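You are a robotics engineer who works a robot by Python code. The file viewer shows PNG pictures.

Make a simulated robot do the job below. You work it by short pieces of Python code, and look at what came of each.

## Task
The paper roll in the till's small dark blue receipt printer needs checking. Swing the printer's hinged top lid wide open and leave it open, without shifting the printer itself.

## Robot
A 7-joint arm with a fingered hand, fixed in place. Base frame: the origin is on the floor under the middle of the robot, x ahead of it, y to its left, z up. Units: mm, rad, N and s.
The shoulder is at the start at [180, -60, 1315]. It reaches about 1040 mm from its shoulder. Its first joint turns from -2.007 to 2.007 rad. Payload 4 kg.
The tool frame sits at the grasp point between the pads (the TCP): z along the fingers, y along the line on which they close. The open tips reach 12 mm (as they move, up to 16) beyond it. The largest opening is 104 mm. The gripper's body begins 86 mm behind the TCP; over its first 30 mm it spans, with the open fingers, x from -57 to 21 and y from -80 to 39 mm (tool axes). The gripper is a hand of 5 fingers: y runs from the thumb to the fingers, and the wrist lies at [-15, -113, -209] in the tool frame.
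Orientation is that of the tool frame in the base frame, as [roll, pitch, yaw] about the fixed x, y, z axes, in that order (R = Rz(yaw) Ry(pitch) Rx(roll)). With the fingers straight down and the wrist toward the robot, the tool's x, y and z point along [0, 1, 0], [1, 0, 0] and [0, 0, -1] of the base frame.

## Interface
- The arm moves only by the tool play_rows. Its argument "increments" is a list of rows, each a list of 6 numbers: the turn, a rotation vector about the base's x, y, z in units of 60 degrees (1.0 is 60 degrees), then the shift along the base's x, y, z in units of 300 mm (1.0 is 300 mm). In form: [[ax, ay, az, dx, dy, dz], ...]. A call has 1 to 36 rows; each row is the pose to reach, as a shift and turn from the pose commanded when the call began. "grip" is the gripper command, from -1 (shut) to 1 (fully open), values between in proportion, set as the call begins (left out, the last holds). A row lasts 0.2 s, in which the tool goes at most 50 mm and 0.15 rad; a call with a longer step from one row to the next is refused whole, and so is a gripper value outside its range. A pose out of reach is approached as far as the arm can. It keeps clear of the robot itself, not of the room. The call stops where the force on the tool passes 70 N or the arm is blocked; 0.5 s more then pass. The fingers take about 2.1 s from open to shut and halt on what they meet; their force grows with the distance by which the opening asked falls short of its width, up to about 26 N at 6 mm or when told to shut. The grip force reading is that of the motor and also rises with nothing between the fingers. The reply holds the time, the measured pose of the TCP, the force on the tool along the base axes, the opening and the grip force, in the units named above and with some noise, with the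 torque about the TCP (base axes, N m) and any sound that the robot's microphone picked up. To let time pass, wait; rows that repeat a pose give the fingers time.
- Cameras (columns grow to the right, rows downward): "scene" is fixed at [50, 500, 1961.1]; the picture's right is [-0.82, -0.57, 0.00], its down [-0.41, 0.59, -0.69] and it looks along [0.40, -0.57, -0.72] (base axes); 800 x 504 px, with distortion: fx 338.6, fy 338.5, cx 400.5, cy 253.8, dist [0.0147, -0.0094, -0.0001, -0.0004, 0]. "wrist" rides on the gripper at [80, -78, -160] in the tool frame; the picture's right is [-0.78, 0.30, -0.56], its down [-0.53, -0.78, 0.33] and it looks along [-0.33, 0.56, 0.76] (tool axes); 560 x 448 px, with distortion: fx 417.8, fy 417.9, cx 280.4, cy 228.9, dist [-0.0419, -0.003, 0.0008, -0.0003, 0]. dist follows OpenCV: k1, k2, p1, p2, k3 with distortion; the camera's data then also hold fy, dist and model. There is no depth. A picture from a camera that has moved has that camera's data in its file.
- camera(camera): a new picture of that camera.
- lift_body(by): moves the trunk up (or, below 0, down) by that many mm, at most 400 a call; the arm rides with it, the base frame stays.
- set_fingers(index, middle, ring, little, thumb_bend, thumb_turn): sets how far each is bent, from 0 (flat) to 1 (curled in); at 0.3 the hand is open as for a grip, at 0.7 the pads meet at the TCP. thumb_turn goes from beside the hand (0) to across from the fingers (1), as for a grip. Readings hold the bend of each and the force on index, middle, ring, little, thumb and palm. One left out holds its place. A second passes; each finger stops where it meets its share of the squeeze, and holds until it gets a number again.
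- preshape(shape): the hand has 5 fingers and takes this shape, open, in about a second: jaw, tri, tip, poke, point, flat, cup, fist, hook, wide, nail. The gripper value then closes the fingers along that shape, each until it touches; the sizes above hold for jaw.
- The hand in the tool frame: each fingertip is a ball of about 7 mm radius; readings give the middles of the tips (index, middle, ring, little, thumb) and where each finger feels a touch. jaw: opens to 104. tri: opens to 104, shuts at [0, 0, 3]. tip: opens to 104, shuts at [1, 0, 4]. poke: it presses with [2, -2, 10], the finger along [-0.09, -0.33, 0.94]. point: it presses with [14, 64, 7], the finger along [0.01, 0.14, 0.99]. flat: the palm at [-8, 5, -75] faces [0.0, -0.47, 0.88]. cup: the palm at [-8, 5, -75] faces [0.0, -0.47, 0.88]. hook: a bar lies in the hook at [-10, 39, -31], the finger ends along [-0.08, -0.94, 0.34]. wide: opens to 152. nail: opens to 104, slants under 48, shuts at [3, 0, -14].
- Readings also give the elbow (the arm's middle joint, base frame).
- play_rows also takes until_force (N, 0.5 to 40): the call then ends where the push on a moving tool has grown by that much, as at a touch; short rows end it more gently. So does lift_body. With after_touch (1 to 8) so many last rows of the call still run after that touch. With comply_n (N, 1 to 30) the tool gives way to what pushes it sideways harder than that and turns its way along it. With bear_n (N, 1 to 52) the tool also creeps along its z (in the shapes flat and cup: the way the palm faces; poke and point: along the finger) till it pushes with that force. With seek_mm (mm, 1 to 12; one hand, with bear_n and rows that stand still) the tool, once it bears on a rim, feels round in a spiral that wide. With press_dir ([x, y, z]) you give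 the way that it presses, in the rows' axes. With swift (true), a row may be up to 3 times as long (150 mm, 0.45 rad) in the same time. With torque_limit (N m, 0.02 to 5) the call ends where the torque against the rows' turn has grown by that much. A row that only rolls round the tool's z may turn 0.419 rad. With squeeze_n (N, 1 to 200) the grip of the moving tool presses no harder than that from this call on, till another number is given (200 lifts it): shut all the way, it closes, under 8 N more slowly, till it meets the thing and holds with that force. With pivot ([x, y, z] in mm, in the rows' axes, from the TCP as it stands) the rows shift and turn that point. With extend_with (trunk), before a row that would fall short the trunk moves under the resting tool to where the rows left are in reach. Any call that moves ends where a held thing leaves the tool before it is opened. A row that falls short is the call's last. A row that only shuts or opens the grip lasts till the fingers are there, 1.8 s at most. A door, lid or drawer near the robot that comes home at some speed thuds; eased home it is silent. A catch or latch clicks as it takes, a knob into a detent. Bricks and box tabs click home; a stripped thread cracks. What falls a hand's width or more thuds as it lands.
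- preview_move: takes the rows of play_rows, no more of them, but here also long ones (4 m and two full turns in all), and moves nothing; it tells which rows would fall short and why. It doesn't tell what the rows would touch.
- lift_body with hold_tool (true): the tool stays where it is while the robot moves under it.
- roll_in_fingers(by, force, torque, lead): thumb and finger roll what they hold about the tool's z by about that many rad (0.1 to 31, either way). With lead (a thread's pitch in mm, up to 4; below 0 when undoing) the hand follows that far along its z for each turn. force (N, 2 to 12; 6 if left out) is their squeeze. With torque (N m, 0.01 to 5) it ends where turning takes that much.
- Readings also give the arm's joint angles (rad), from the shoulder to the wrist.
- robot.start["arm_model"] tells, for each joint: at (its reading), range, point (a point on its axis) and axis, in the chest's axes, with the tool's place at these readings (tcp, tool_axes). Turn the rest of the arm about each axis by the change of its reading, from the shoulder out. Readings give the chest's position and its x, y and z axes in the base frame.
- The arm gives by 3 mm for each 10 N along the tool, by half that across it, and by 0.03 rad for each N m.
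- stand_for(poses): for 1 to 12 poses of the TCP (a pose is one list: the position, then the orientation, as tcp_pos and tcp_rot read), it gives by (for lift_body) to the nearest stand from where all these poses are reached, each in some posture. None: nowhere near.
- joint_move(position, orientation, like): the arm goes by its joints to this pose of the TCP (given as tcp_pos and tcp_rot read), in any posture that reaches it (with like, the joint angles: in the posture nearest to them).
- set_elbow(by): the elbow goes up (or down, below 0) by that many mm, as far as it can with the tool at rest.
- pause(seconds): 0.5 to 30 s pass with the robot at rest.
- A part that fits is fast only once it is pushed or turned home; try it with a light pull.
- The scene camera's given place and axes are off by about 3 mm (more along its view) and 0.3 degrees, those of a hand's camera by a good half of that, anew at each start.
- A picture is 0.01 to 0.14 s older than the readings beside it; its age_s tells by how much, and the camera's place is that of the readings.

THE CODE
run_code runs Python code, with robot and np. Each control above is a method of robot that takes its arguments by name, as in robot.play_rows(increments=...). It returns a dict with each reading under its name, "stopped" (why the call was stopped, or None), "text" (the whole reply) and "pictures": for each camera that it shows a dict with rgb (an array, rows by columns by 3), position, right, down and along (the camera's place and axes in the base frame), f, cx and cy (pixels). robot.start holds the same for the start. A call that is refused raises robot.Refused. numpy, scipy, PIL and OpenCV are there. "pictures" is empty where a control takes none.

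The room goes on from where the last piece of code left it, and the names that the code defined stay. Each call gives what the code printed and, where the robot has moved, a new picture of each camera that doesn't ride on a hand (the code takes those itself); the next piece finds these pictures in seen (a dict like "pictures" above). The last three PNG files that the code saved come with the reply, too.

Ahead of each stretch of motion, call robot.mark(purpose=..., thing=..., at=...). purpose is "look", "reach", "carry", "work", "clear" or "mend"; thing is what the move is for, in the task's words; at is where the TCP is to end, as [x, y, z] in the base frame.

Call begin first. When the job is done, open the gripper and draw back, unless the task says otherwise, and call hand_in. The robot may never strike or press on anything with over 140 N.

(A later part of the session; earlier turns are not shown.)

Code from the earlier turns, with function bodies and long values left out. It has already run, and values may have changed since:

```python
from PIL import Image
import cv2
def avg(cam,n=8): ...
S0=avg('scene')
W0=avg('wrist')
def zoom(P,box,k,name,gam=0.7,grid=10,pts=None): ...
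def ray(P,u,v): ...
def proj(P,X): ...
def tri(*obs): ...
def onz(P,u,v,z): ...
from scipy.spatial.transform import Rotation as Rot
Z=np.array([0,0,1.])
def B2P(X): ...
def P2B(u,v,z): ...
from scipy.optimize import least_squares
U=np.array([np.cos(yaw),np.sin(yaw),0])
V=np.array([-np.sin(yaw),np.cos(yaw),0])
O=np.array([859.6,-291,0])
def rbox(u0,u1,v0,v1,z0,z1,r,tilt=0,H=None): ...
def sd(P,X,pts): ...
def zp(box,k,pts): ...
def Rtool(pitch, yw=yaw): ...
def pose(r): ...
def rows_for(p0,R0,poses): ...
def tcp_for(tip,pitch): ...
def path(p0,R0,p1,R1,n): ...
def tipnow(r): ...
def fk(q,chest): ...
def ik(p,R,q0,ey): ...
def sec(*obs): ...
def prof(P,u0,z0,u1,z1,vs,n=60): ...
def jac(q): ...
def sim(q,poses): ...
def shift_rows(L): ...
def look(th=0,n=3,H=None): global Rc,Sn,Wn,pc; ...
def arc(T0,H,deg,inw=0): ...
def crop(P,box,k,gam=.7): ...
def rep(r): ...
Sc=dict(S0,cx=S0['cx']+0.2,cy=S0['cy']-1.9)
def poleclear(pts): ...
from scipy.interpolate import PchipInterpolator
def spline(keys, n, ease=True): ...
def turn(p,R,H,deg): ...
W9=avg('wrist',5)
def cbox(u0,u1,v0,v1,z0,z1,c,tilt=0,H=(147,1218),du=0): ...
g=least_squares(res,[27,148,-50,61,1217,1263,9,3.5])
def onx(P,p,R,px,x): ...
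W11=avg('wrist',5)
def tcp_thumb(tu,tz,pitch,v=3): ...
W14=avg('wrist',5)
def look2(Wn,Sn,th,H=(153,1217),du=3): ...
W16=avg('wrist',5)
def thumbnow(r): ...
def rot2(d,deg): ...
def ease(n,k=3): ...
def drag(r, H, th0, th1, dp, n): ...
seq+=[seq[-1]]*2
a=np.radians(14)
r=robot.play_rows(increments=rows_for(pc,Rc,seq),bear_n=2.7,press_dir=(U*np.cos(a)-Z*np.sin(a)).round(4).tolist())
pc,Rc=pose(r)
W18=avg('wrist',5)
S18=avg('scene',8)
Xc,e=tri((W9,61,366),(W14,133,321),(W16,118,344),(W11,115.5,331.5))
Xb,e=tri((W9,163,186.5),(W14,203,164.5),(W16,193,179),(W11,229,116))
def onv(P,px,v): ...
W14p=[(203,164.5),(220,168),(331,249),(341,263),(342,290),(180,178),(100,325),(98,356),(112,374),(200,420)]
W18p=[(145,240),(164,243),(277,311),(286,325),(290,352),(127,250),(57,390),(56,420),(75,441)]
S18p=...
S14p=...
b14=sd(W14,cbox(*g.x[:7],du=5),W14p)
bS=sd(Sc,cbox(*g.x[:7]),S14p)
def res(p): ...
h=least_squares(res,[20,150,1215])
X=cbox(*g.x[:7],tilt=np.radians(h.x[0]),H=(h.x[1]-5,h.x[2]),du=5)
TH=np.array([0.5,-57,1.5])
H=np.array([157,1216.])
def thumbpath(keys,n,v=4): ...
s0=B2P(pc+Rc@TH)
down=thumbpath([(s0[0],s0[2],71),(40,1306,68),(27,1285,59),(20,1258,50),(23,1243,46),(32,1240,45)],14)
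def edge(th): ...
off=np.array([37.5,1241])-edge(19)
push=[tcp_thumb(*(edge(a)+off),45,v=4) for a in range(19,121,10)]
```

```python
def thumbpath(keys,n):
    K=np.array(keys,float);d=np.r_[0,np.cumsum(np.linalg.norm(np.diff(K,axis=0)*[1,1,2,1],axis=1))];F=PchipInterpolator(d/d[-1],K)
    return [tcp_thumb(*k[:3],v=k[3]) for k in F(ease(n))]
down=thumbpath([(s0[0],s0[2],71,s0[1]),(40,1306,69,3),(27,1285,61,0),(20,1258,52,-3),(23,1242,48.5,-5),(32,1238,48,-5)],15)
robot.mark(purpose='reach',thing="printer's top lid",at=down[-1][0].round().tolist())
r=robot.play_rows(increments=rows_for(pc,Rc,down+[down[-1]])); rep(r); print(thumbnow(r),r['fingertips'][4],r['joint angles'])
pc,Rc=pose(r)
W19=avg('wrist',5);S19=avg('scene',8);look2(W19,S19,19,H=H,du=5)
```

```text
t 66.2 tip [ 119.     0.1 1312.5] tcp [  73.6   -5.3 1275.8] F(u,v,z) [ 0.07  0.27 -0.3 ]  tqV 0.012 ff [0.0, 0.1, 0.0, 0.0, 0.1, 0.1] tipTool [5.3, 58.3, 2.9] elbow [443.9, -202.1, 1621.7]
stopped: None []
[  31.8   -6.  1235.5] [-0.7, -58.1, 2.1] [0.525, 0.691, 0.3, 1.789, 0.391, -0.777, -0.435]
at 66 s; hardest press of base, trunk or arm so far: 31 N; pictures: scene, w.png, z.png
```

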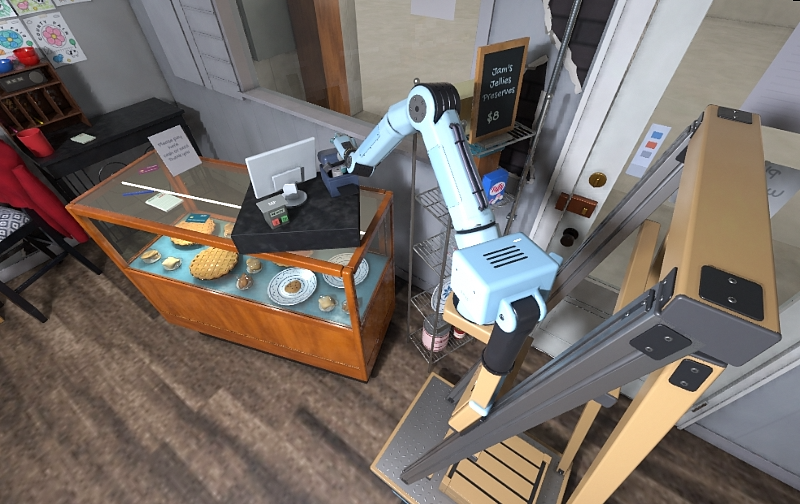

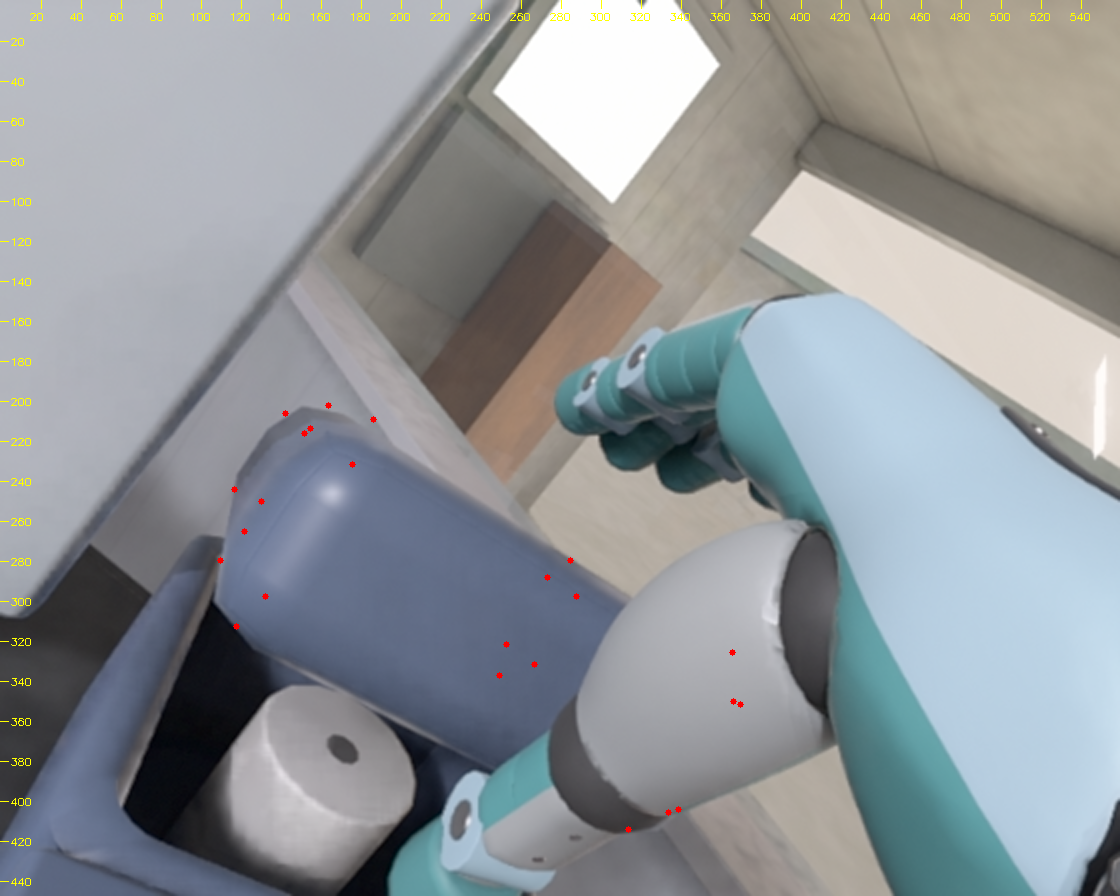

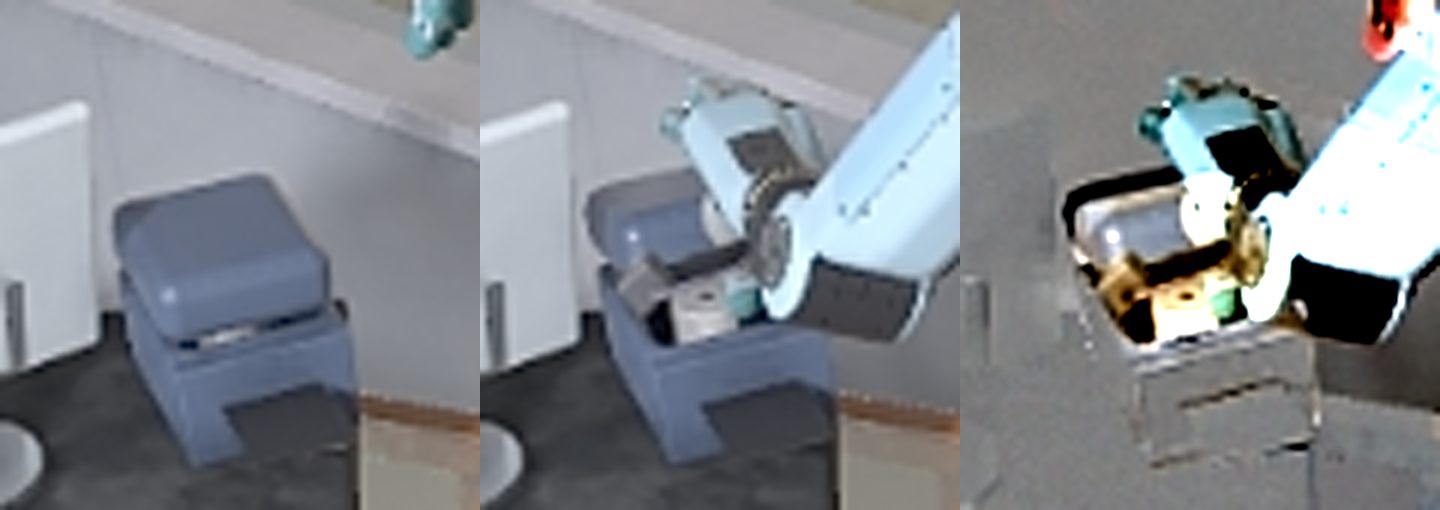

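```python
TH=np.array(r['fingertips'][4]);t0=thumbnow(r)
off=np.array([37.4,1238.2])-edge(19)
keys=[(t0[0],t0[2],48,-5.5),(35,1236.8,48,-5.5)]+[(*(edge(a)+off),48,-5.5) for a in (21,26,32,39,46,52)]
seq=thumbpath(keys,21);seq+=[seq[-1]]*2
print('pole',[poleclear(p) for _,p in sim(r['joint angles'],seq)][::4])
robot.mark(purpose='work',thing="printer's top lid",at=seq[-1][0].round().tolist())
r=robot.play_rows(increments=rows_for(pc,Rc,seq),until_force=3.5); rep(r); print(thumbnow(r),r['fingertips'][4],r['joint angles'])
pc,Rc=pose(r)
W20=avg('wrist',5);S20=avg('scene',8);look2(W20,S20,52,H=H,du=5)
```

```text
pole [166, 168, 170, 172, 173, 174]
t 70.9 tip [ 165.2    1.  1374. ] tcp [ 120.    -4.4 1337.1] F(u,v,z) [-0.98  0.24 -0.1 ] mean tqV -0.012 ff [0.0, 0.0, 0.0, 0.0, 1.0, 0.1] tipTool [5.3, 58.3, 2.9] elbow [444.1, -196.0, 1618.9]
touch [None, None, None, None, array([  78.6,   -3.3, 1310.8])]
stopped: None []
[  77.3   -4.5 1296.5] [0.1, -58.9, 1.6] [0.513, 0.681, 0.281, 1.593, 0.496, -0.588, -0.557]
at 71 s; hardest press of base, trunk or arm so far: 31 N; pictures: scene, w.png, z.png
```

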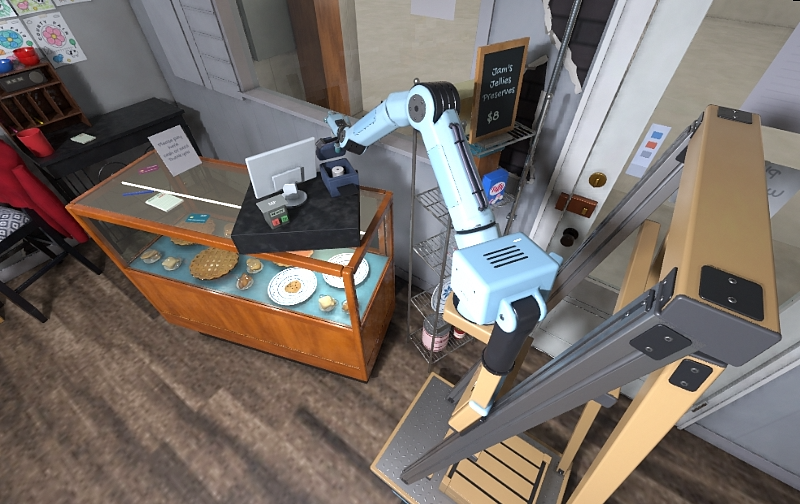

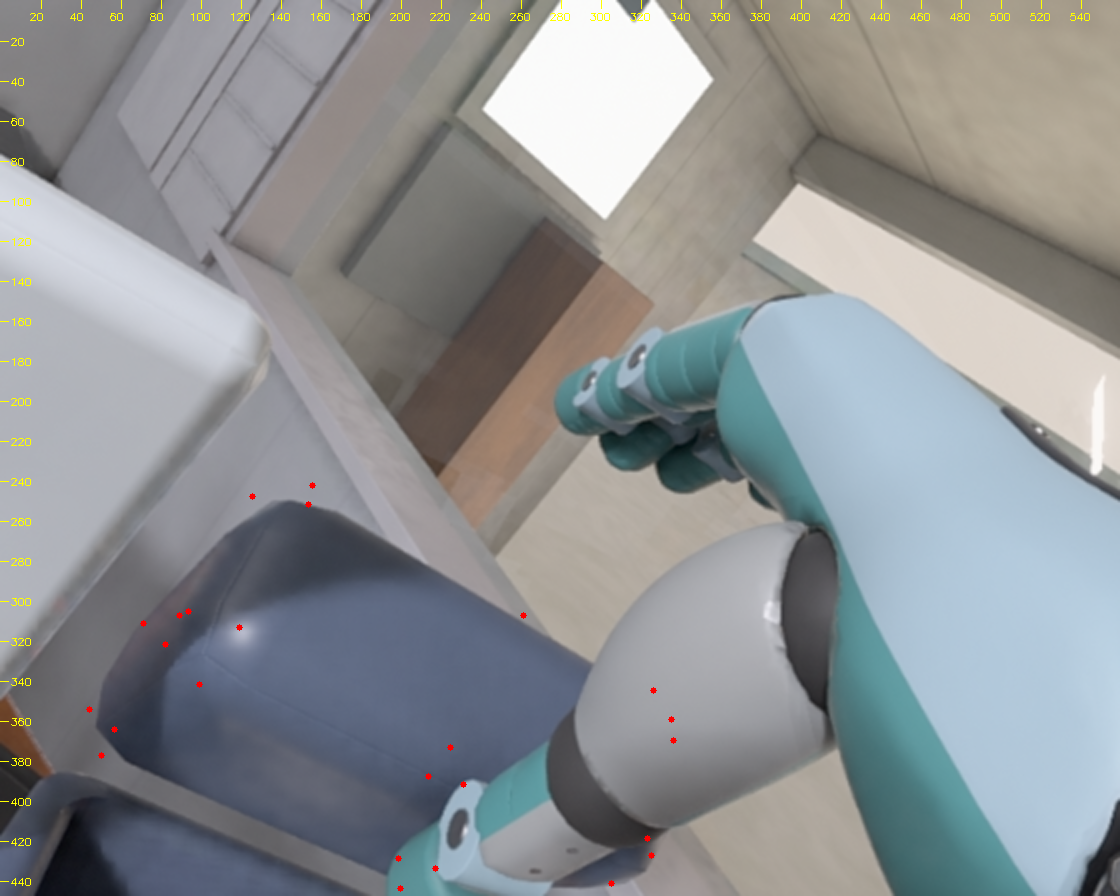

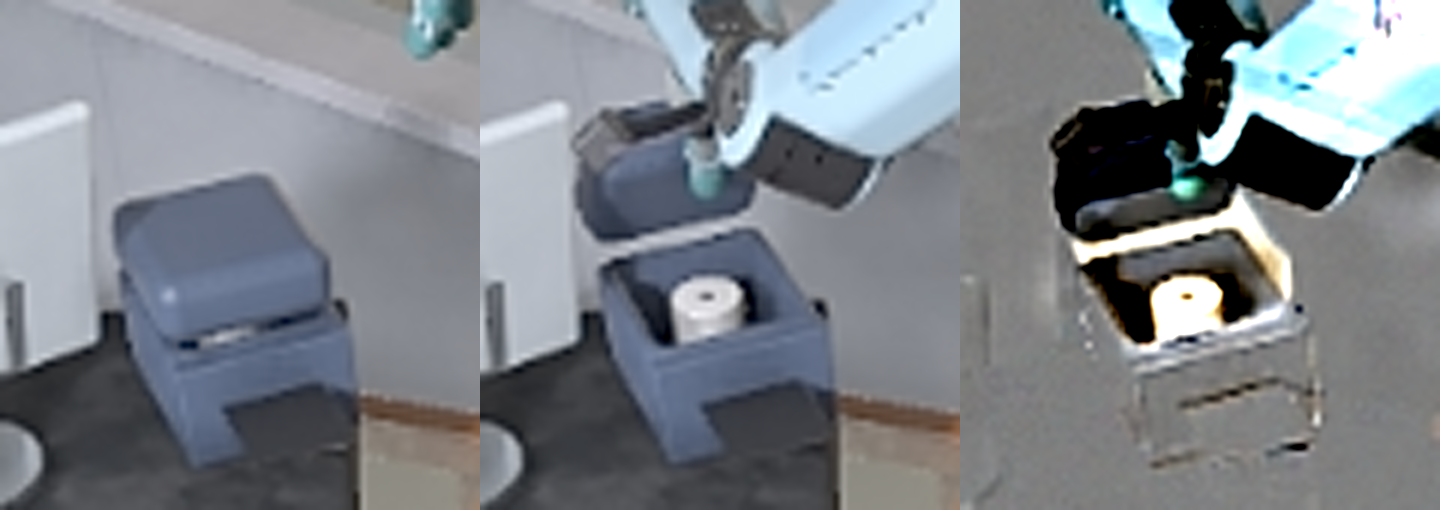

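```python
def body_shift(Sn):
    # shift of the printer's lower body in the scene picture, in px, against the start
    x0,y0,x1,y1=324,180,346,200
    a=cv2.cvtColor(S0['rgb'][y0:y1,x0:x1].astype(np.float32),cv2.COLOR_RGB2GRAY);b=cv2.cvtColor(Sn['rgb'][y0-3:y1+3,x0-3:x1+3].astype(np.float32),cv2.COLOR_RGB2GRAY)
    M=np.array([[1,0,3],[0,1,3]],np.float32);cc,M=cv2.findTransformECC(a,b,M,cv2.MOTION_TRANSLATION,(3,100,1e-6),None,1);return (M[:,2]-3).round(2),round(cc,3)
print('shift so far',body_shift(S20),'10 mm back would be',(proj(Sc,P2B(18,61,1170))-proj(Sc,P2B(8,61,1170))).round(2))
def pushto(th0,th1,p0_,p1_,n):
    global r,pc,Rc
    pc,Rc=pose(r);T=pc+Rc@TH;seq=[]
    for s in ease(n,2):
        d=edge(th0+(th1-th0)*s)-edge(th0);Q=Rot.from_rotvec(V*np.radians((p1_-p0_)*s)).as_matrix()@Rc
        seq.append((T+d[0]*U+d[1]*Z-Q@TH,Q))
    seq+=[seq[-1]]*2
    print('pole',min(poleclear(p) for _,p in sim(r['joint angles'],seq[::3])))
    robot.mark(purpose='work',thing="printer's top lid",at=seq[-1][0].round().tolist())
    r=robot.play_rows(increments=rows_for(pc,Rc,seq),until_force=1.2); rep(r); print('thumb',thumbnow(r),r['fingertips'][4],r['joint angles'])
    pc,Rc=pose(r)
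pushto(51,67,48,50,16)
W21=avg('wrist',5);S21=avg('scene',8);look2(W21,S21,66,H=H,du=5);print(body_shift(S21))
```

```text
shift so far (array([-0.26, -0.45], dtype=float32), 0.981) 10 mm back would be [[-0.73 -1.38]]
pole 172
t 74.9 tip [ 198.9   -0.3 1388.3] tcp [ 152.4   -5.6 1353.1] F(u,v,z) [-0.3  -0.43 -0.68] mean tqV 0.043 ff [0.0, 0.0, 0.0, 0.0, 0.8, 0.0] tipTool [5.3, 58.3, 2.9] elbow [457.6, -190.7, 1613.7]
touch [None, None, None, None, array([ 117.6,   -5.7, 1319.1])]
stopped: None []
thumb [ 111.9   -5.8 1315.6] [-0.2, -55.1, 2.7] [0.471, 0.716, 0.216, 1.44, 0.613, -0.447, -0.653]
(array([-0.25, -0.43], dtype=float32), 0.977)
at 79 s; hardest press of base, trunk or arm so far: 31 N; pictures: scene, w.png, z.png
```

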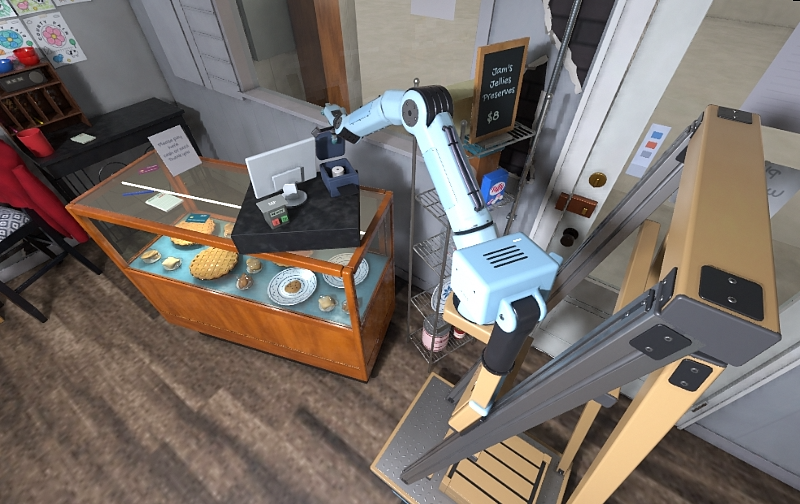

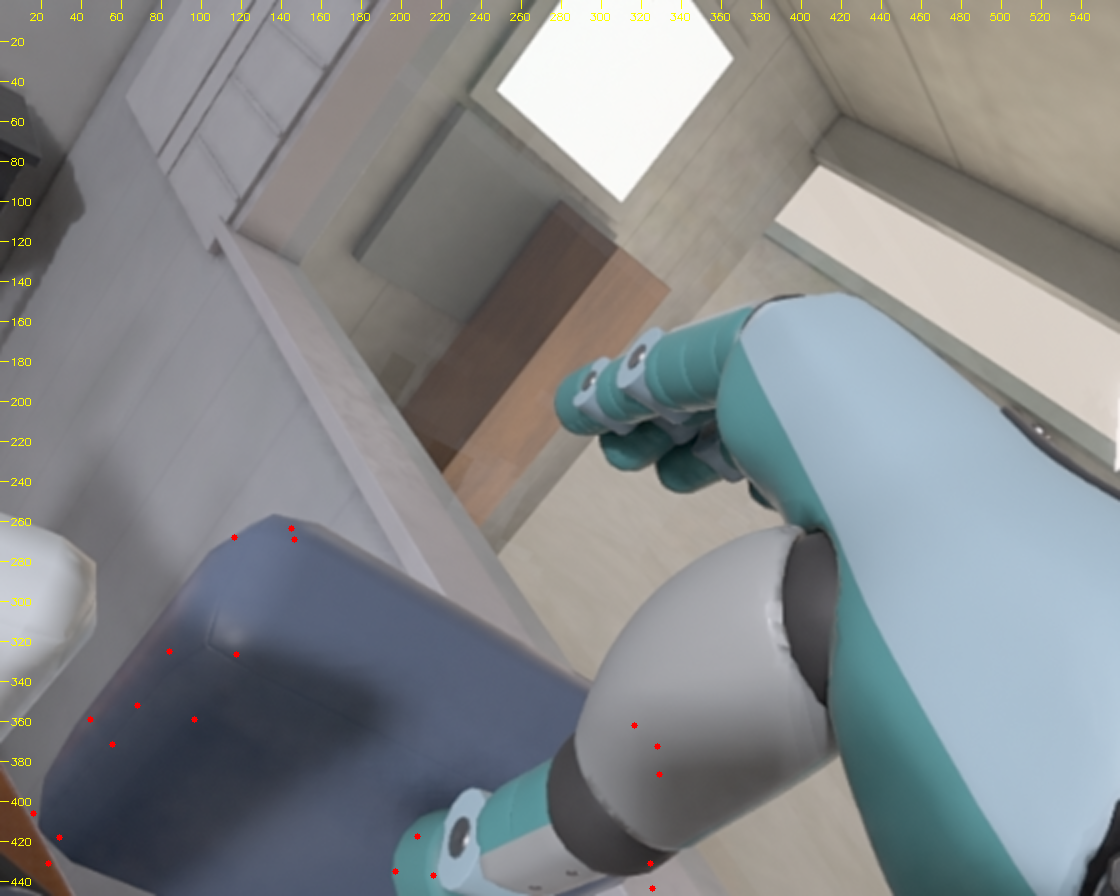

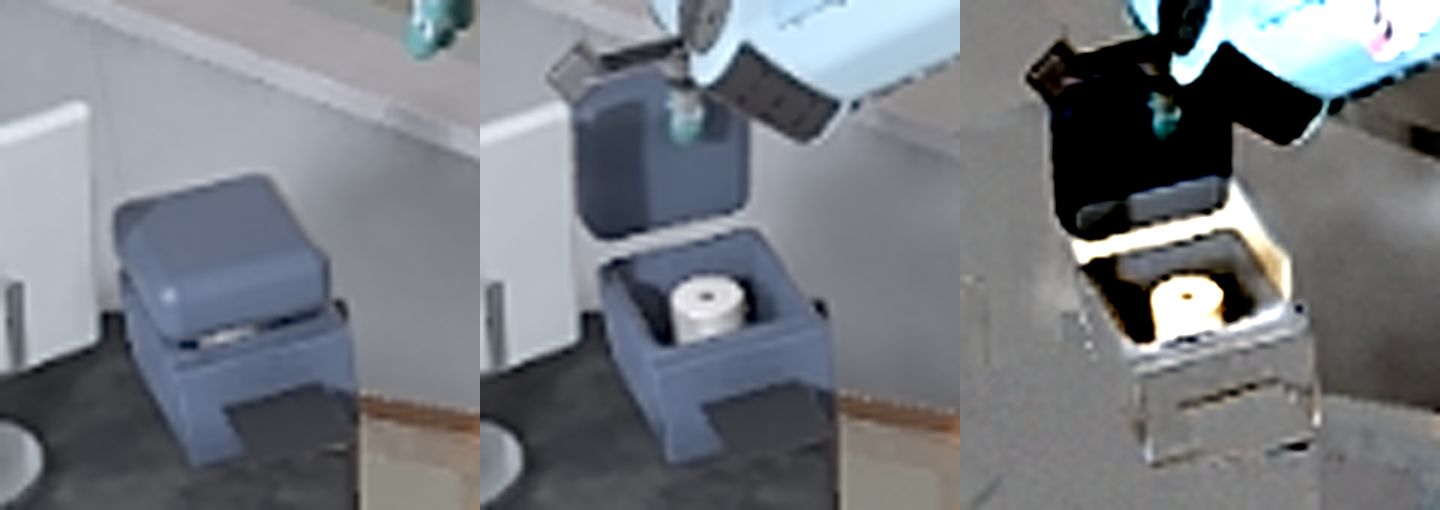

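```python
pushto(68,85,50,52,17)
W22=avg('wrist',3);S22=avg('scene',5);look2(W22,S22,86,H=H,du=5);print(body_shift(S22))
```

```text
pole 176
t 82.7 tip [ 237.     1.3 1394.2] tcp [ 189.4   -3.9 1360.5] F(u,v,z) [-0.49  0.06  0.16] mean tqV 0.038 ff [0.0, 0.0, 0.0, 0.0, 0.6, 0.0] tipTool [5.3, 58.3, 2.9] elbow [485.0, -185.9, 1586.4]
touch [None, None, None, None, array([ 154.2,   -2.3, 1325.3])]
stopped: None []
thumb [ 147.7   -4.1 1324.4] [-0.2, -55.1, 2.7] [0.401, 0.784, 0.099, 1.253, 0.78, -0.3, -0.773]
Traceback (most recent call last):
  File "code49", line 3, in <module>
    W22=avg('wrist',3);S22=avg('scene',5);look2(W22,S22,86,H=H,du=5);print(body_shift(S22))
                                          ~~~~~^^^^^^^^^^^^^^^^^^^^^
  File "code38", line 8, in look2
    zoom(Wn,(0,0,560,448),2,'w.png',grid=20,pts=np.r_[proj(Wn,cbox(*g.x[:7],tilt=np.radians(th),H=(H[0]-du,H[1]),du=du)),proj(Wn,np.array(bodypts)+(du-3)*U)])
    ~~~~^^^^^^^^^^^^^^^^^^^^^^^^^^^^^^^^^^^^^^^^^^^^^^^^^^^^^^^^^^^^^^^^^^^^^^^^^^^^^^^^^^^^^^^^^^^^^^^^^^^^^^^^^^^^^^^^^^^^^^^^^^^^^^^^^^^^^^^^^^^^^^^^^^^^^^
  File "code2", line 17, in zoom
    cv2.circle(im,(int((p[0]-x0+.5)*k),int((p[1]-y0+.5)*k)),3,(255,0,0),-1)
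    ~~~~~~~~~~^^^^^^^^^^^^^^^^^^^^^^^^^^^^^^^^^^^^^^^^^^^^^^^^^^^^^^^^^^^^^
cv2.error: OpenCV(4.12.0) :-1: error: (-5:Bad argument) in function 'circle'
> Overload resolution failed:
>  - Can't parse 'center'. Sequence item with index 0 has a wrong type
>  - Can't parse 'center'. Sequence item with index 0 has a wrong type
at 85 s; hardest press of base, trunk or arm so far: 31 N; pictures: scene
```

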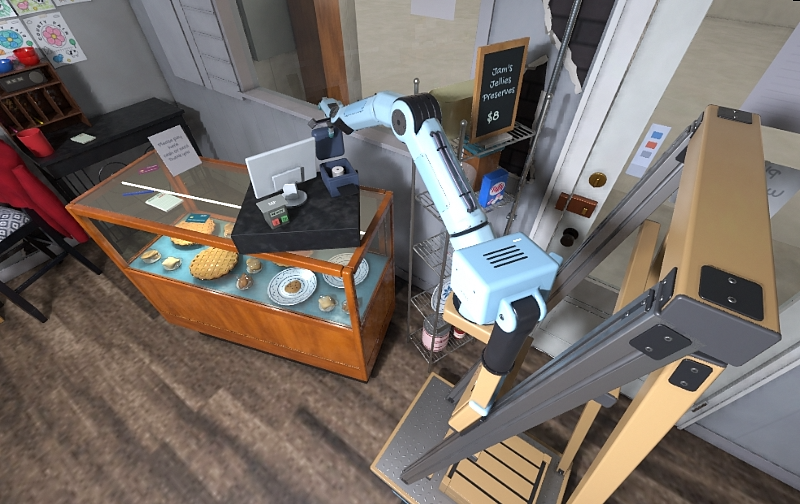

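```python
def inpic(P,X):
    X=X[(X-P['position'])@P['along']>20];q=proj(P,X);return q[(np.abs(q)<700).all(1)]
def look3(Wn,Sn,th):
    X=cbox(*g.x[:7],tilt=np.radians(th),H=(H[0]-5,H[1]),du=5)
    zoom(Wn,(0,0,560,448),2,'w.png',grid=20,pts=inpic(Wn,X))
    zoom(Sn,(290,95,385,205),9,'z.png',pts=inpic(Sc,X));print('body shift px',body_shift(Sn))
look3(W22,S22,88.5)
print('back of till',[B2P(onz(W9,*p,1138)) for p in ((112,181),(135,205))],B2P(onz(W0,291,229,1138)))
```

```text
body shift px (array([-0.25, -0.45], dtype=float32), 0.981)
back of till [array([ 228.9,   89.3, 1138. ]), array([ 219.9,   62.2, 1138. ])] [ 160.   -96.6 1138. ]
at 85 s; hardest press of base, trunk or arm so far: 31 N; pictures: w.png, z.png
```

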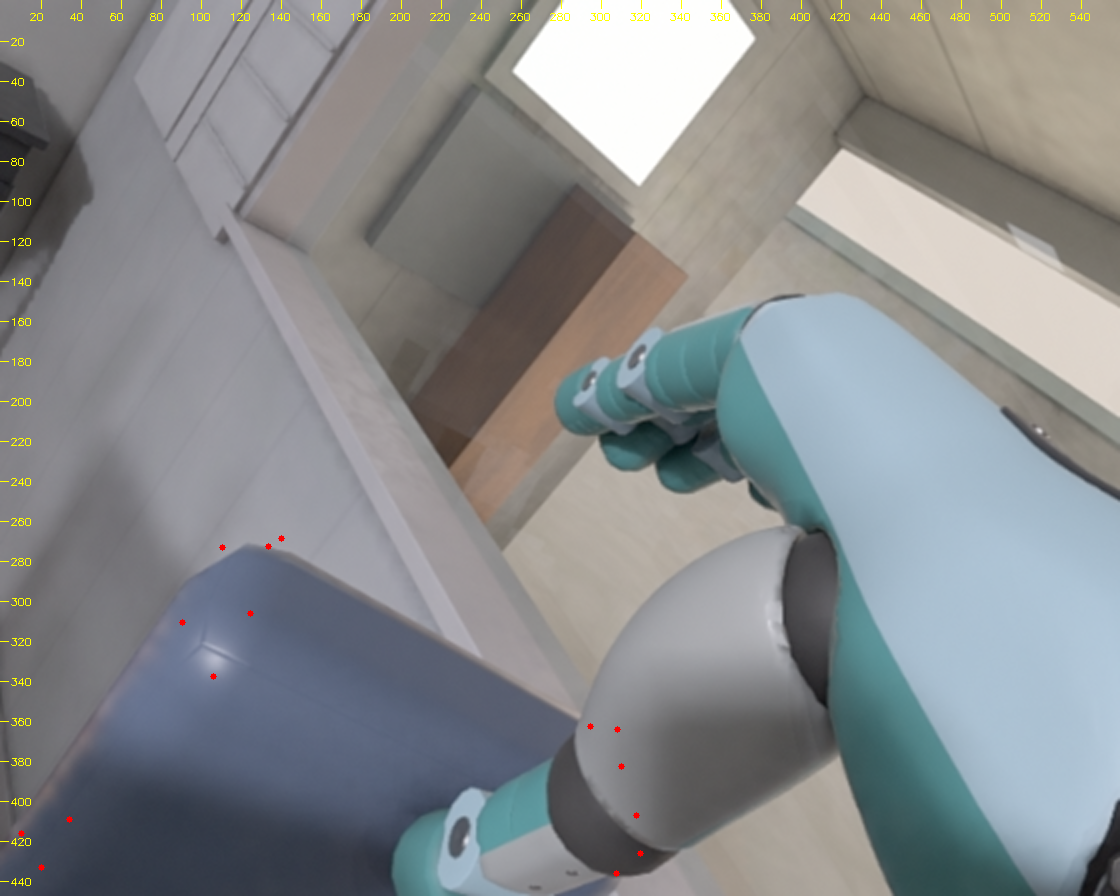

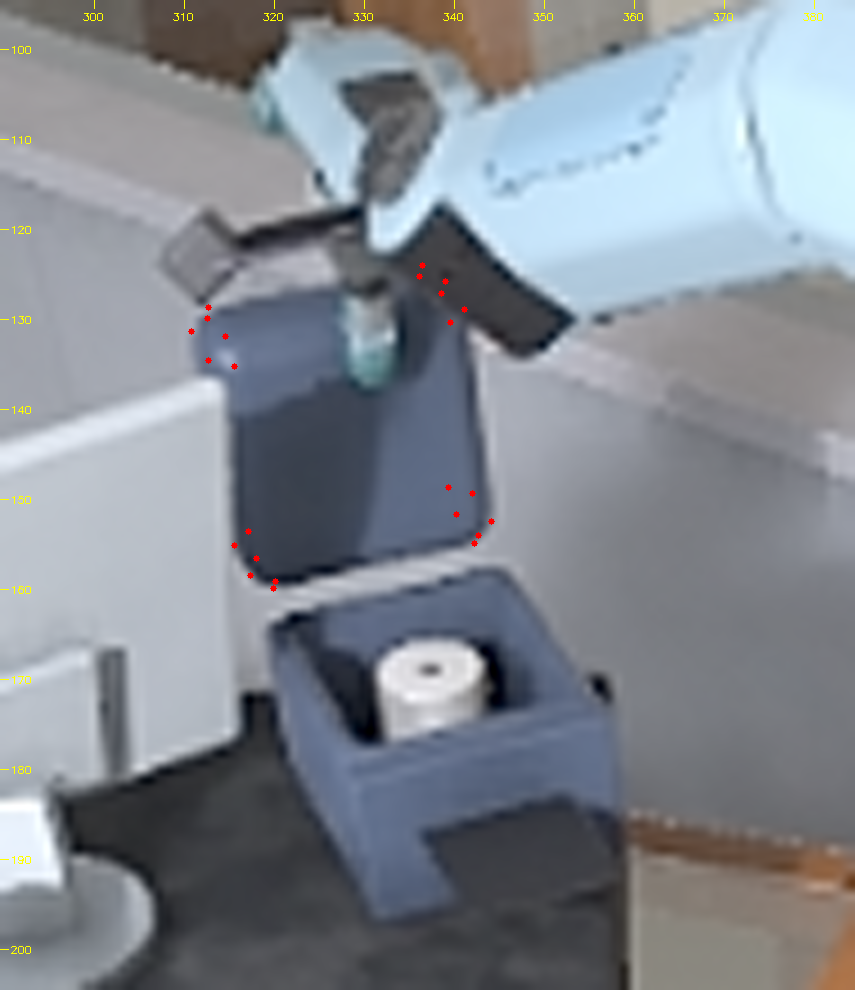

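```python
pushto(87,101,52,53,19)
W23=avg('wrist',3);S23=avg('scene',5);t=thumbnow(r);th=np.degrees(np.arctan2(t[2]-H[1],H[0]-t[0]))+3.6;print('lid angle',th);look3(W23,S23,th)
```

```text
pole 187
t 89.0 tip [ 256.6    0.4 1392.8] tcp [ 208.5   -4.8 1359.7] F(u,v,z) [-3.45 -0.65 -1.  ]  tqV 0.093 ff [0.0, 0.0, 0.1, 0.1, 3.3, 0.1] tipTool [5.3, 58.3, 2.9] elbow [501.1, -177.8, 1571.5]
touch [None, None, None, None, array([ 170. ,   -4.4, 1322.7])]
stopped: stopped in row 14: the force on the tool changed by as much as was asked; the commanded pose now lies on the row's line, as far along as the tool got []
thumb [ 164.3   -4.6 1324.3] [0.2, -56.6, 1.3] [0.353, 0.834, -0.002, 1.145, 0.906, -0.216, -0.841]
lid angle 97.45620923986807
body shift px (array([-0.26, -0.45], dtype=float32), 0.98)
at 89 s; hardest press of base, trunk or arm so far: 31 N; pictures: scene, w.png, z.png
```

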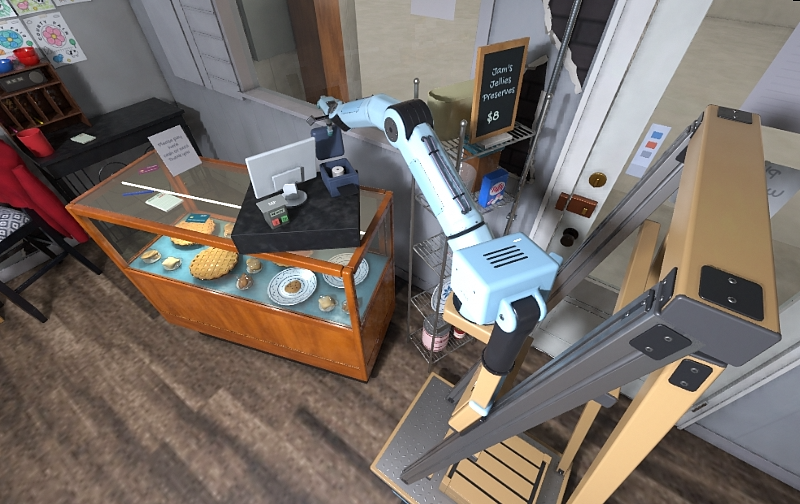

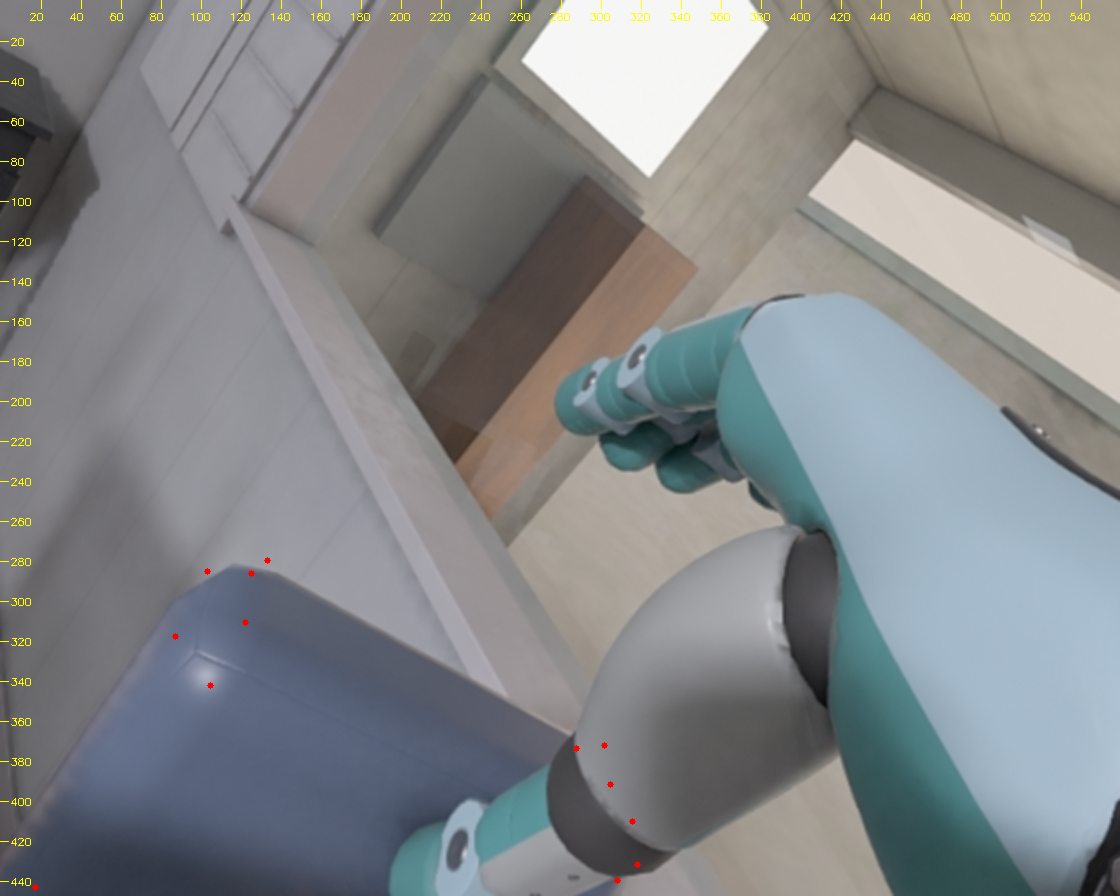

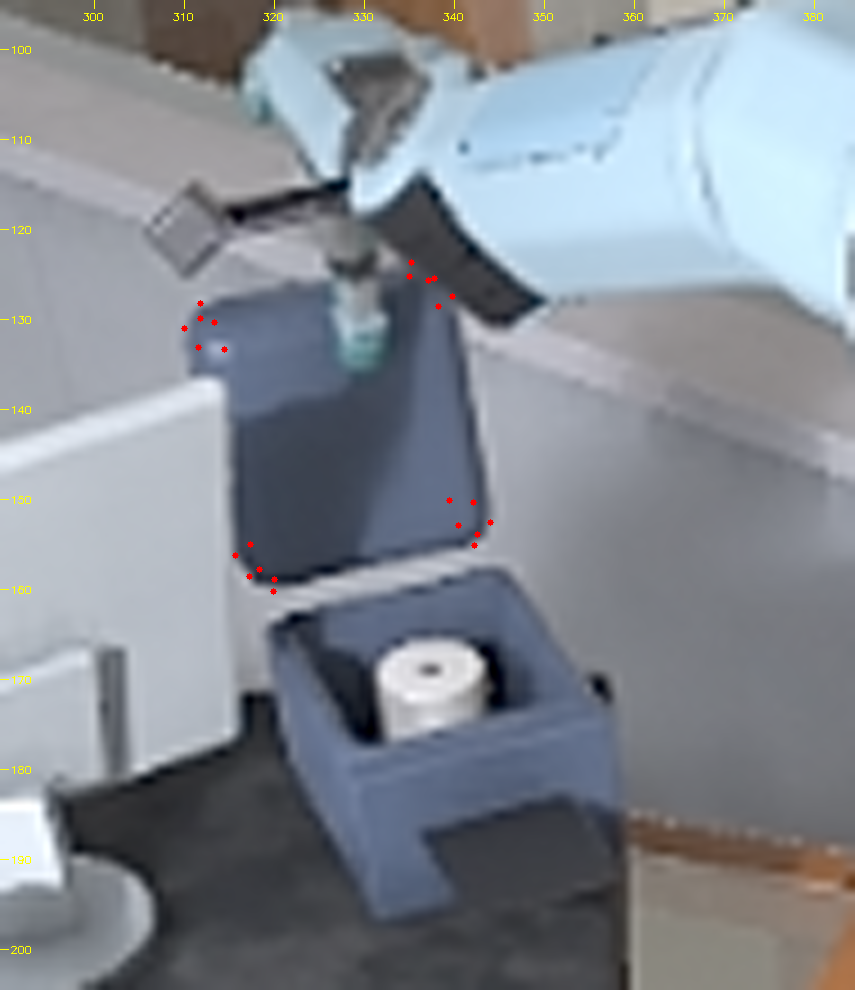

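```python
u,v,z=B2P(pc)
seq=spline([(u,v,z,53),(u-18,v,z+5,53),(u-60,v,z+40,53),(u-150,v,z+100,53)],13)
cl=[poleclear(p) for _,p in sim(r['joint angles'],seq)];print(cl,[B2P(p+R@np.array([80,-78,-160])) for p,R in seq[::3]])
assert min(cl)>140
robot.mark(purpose='clear',thing="printer's top lid",at=seq[-1][0].round().tolist())
r=robot.play_rows(increments=rows_for(pc,Rc,seq+[seq[-1]]*2),grip=1); rep(r); print(r['text'])
pc,Rc=pose(r)
W24=avg('wrist',3);S24=avg('scene',8);look3(W24,S24,96)
a=S0['rgb'][20:420,100:560];b=S24['rgb'][20:420,100:560]
d=np.abs(a-b).max(2,keepdims=True).repeat(3,2)*3
Image.fromarray(np.hstack([a,b,d]).clip(0,255).astype(np.uint8)).save('y.png')
```

```text
[199, 196, 196, 199, 205, 211, 218, 224, 228, 231, 234, 236, 236] [array([  46.8,   75.2, 1441.1]), array([  14.1,   75.2, 1457.8]), array([ -32.5,   75.2, 1497. ]), array([ -78.9,   75.2, 1528. ]), array([-100.1,   75.2, 1540.5])]
t 92.6 tip [ 116.6    3.9 1521.1] tcp [  58.3   -2.8 1459.1] F(u,v,z) [-0.1   0.08  0.12] mean tqV -0.02 ff [0.0, 0.0, 0.0, 0.0, 0.0, 0.0] tipTool [6.4, 83.9, -14.2] elbow [374.0, -119.6, 1692.1]
stopped: None []
time: 92.6
tcp_pos: [908.4, -323.1, 1459.1]
tcp_rot: [2.492, 0.003, 1.039]
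contact_force: [-0.4, 0.3, -0.2]
mean force: [-0.05, 0.12, 0.12]
torque: [-0.04, 0.0, 0.04]
grip_width: 151.3
grip_force: 0.1
shape: wide
bend: [0.14, 0.16, 0.12, 0.0, 0.0, 1.0]
finger forces: [0.0, 0.0, 0.0, 0.0, 0.0, 0.0]
fingertips: [[6.4, 83.9, -14.2], [-10.6, 82.8, -14.1], [-26.4, 83.2, -17.5], [-44.7, 77.3, -37.0], [-0.5, -83.9, -16.0]]
joint angles: [0.305, 0.401, 0.005, 1.634, 0.892, -0.288, -0.815]
elbow: [374.0, -119.6, 1692.1]
joints allow a turn about the tool's z of: [2.269, -2.443]
trunk travel left (down, up): [-852.0, 58.0]
chest position: [183.2, -1.7, 1316.7]
chest axes: [[1.0, 0.0, -0.0015], [0.0, 1.0, 0.0014], [0.0015, -0.0014, 1.0]]
hardest press of base, trunk or arm so far: 31 N
stops so far: 1
body shift px (array([-0.22, -0.46], dtype=float32), 0.98)
at 93 s; hardest press of base, trunk or arm so far: 31 N; pictures: scene, w.png, z.png, y.png
```

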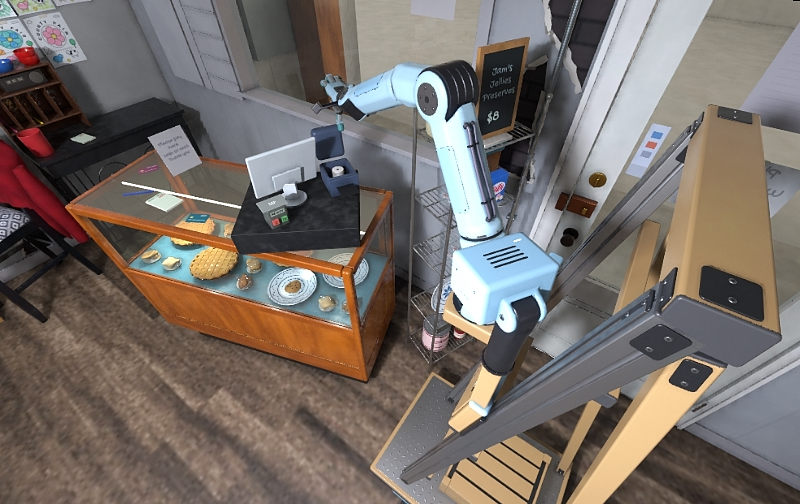

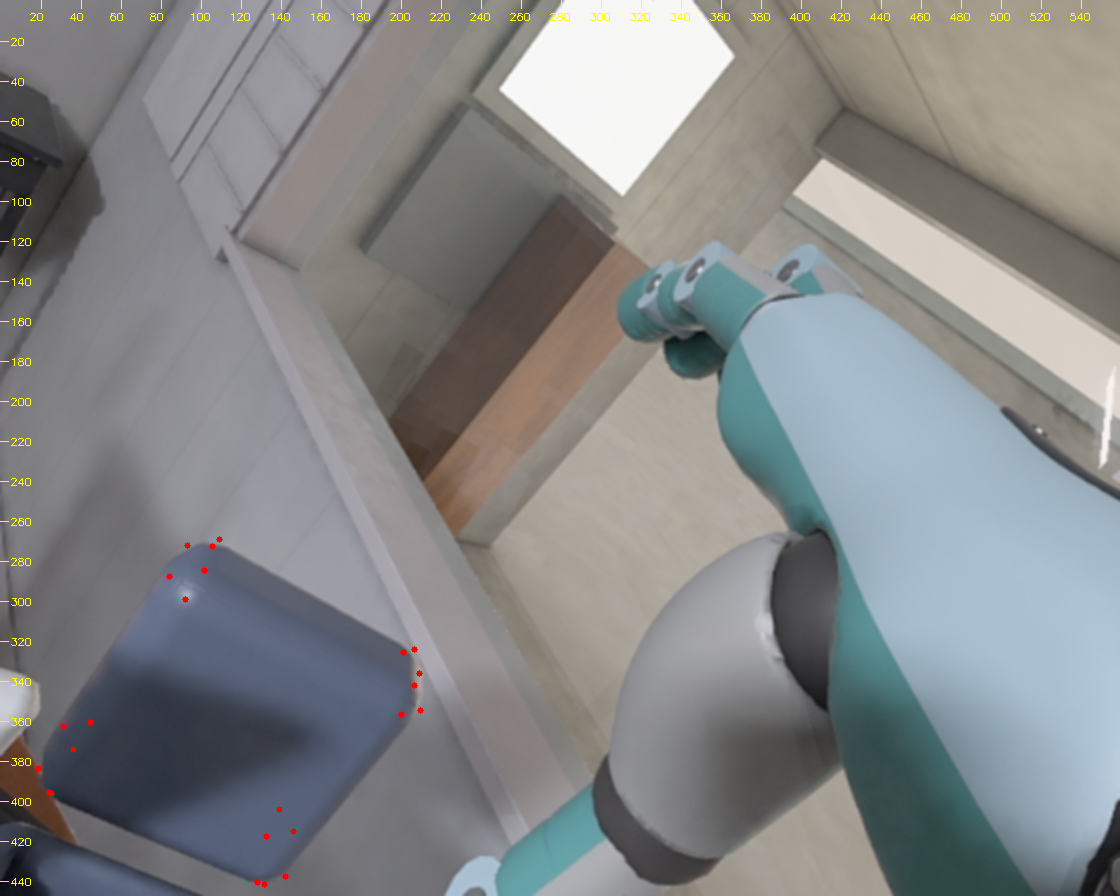

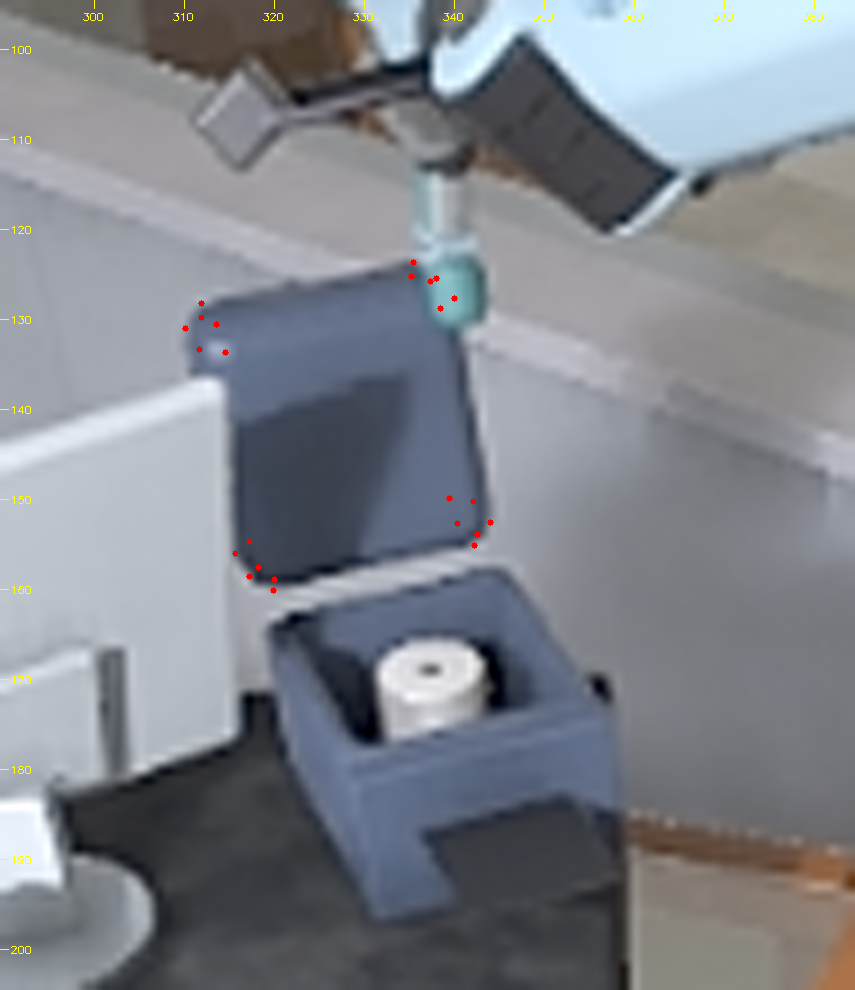

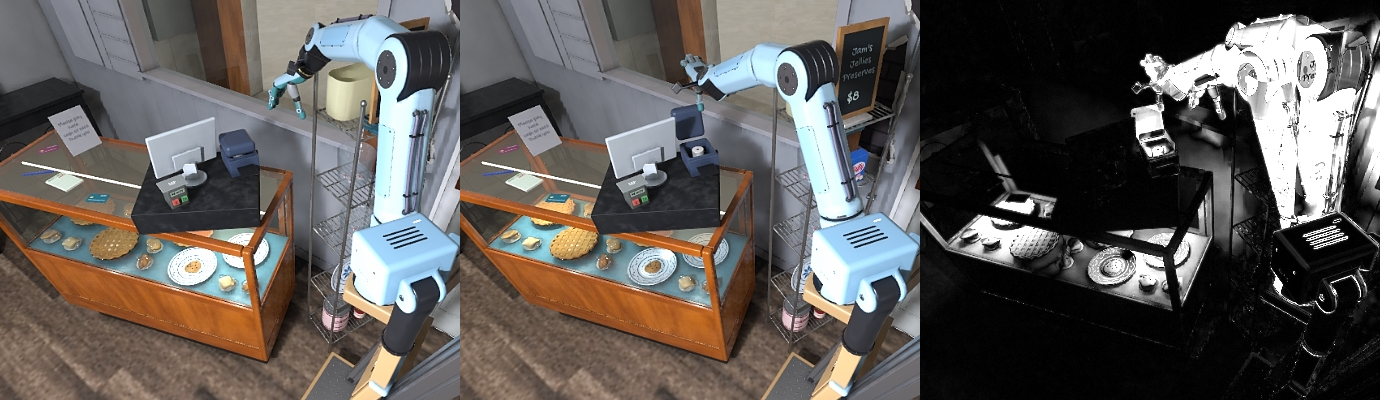

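Request:
hand_in()

```text
Handed in.
```

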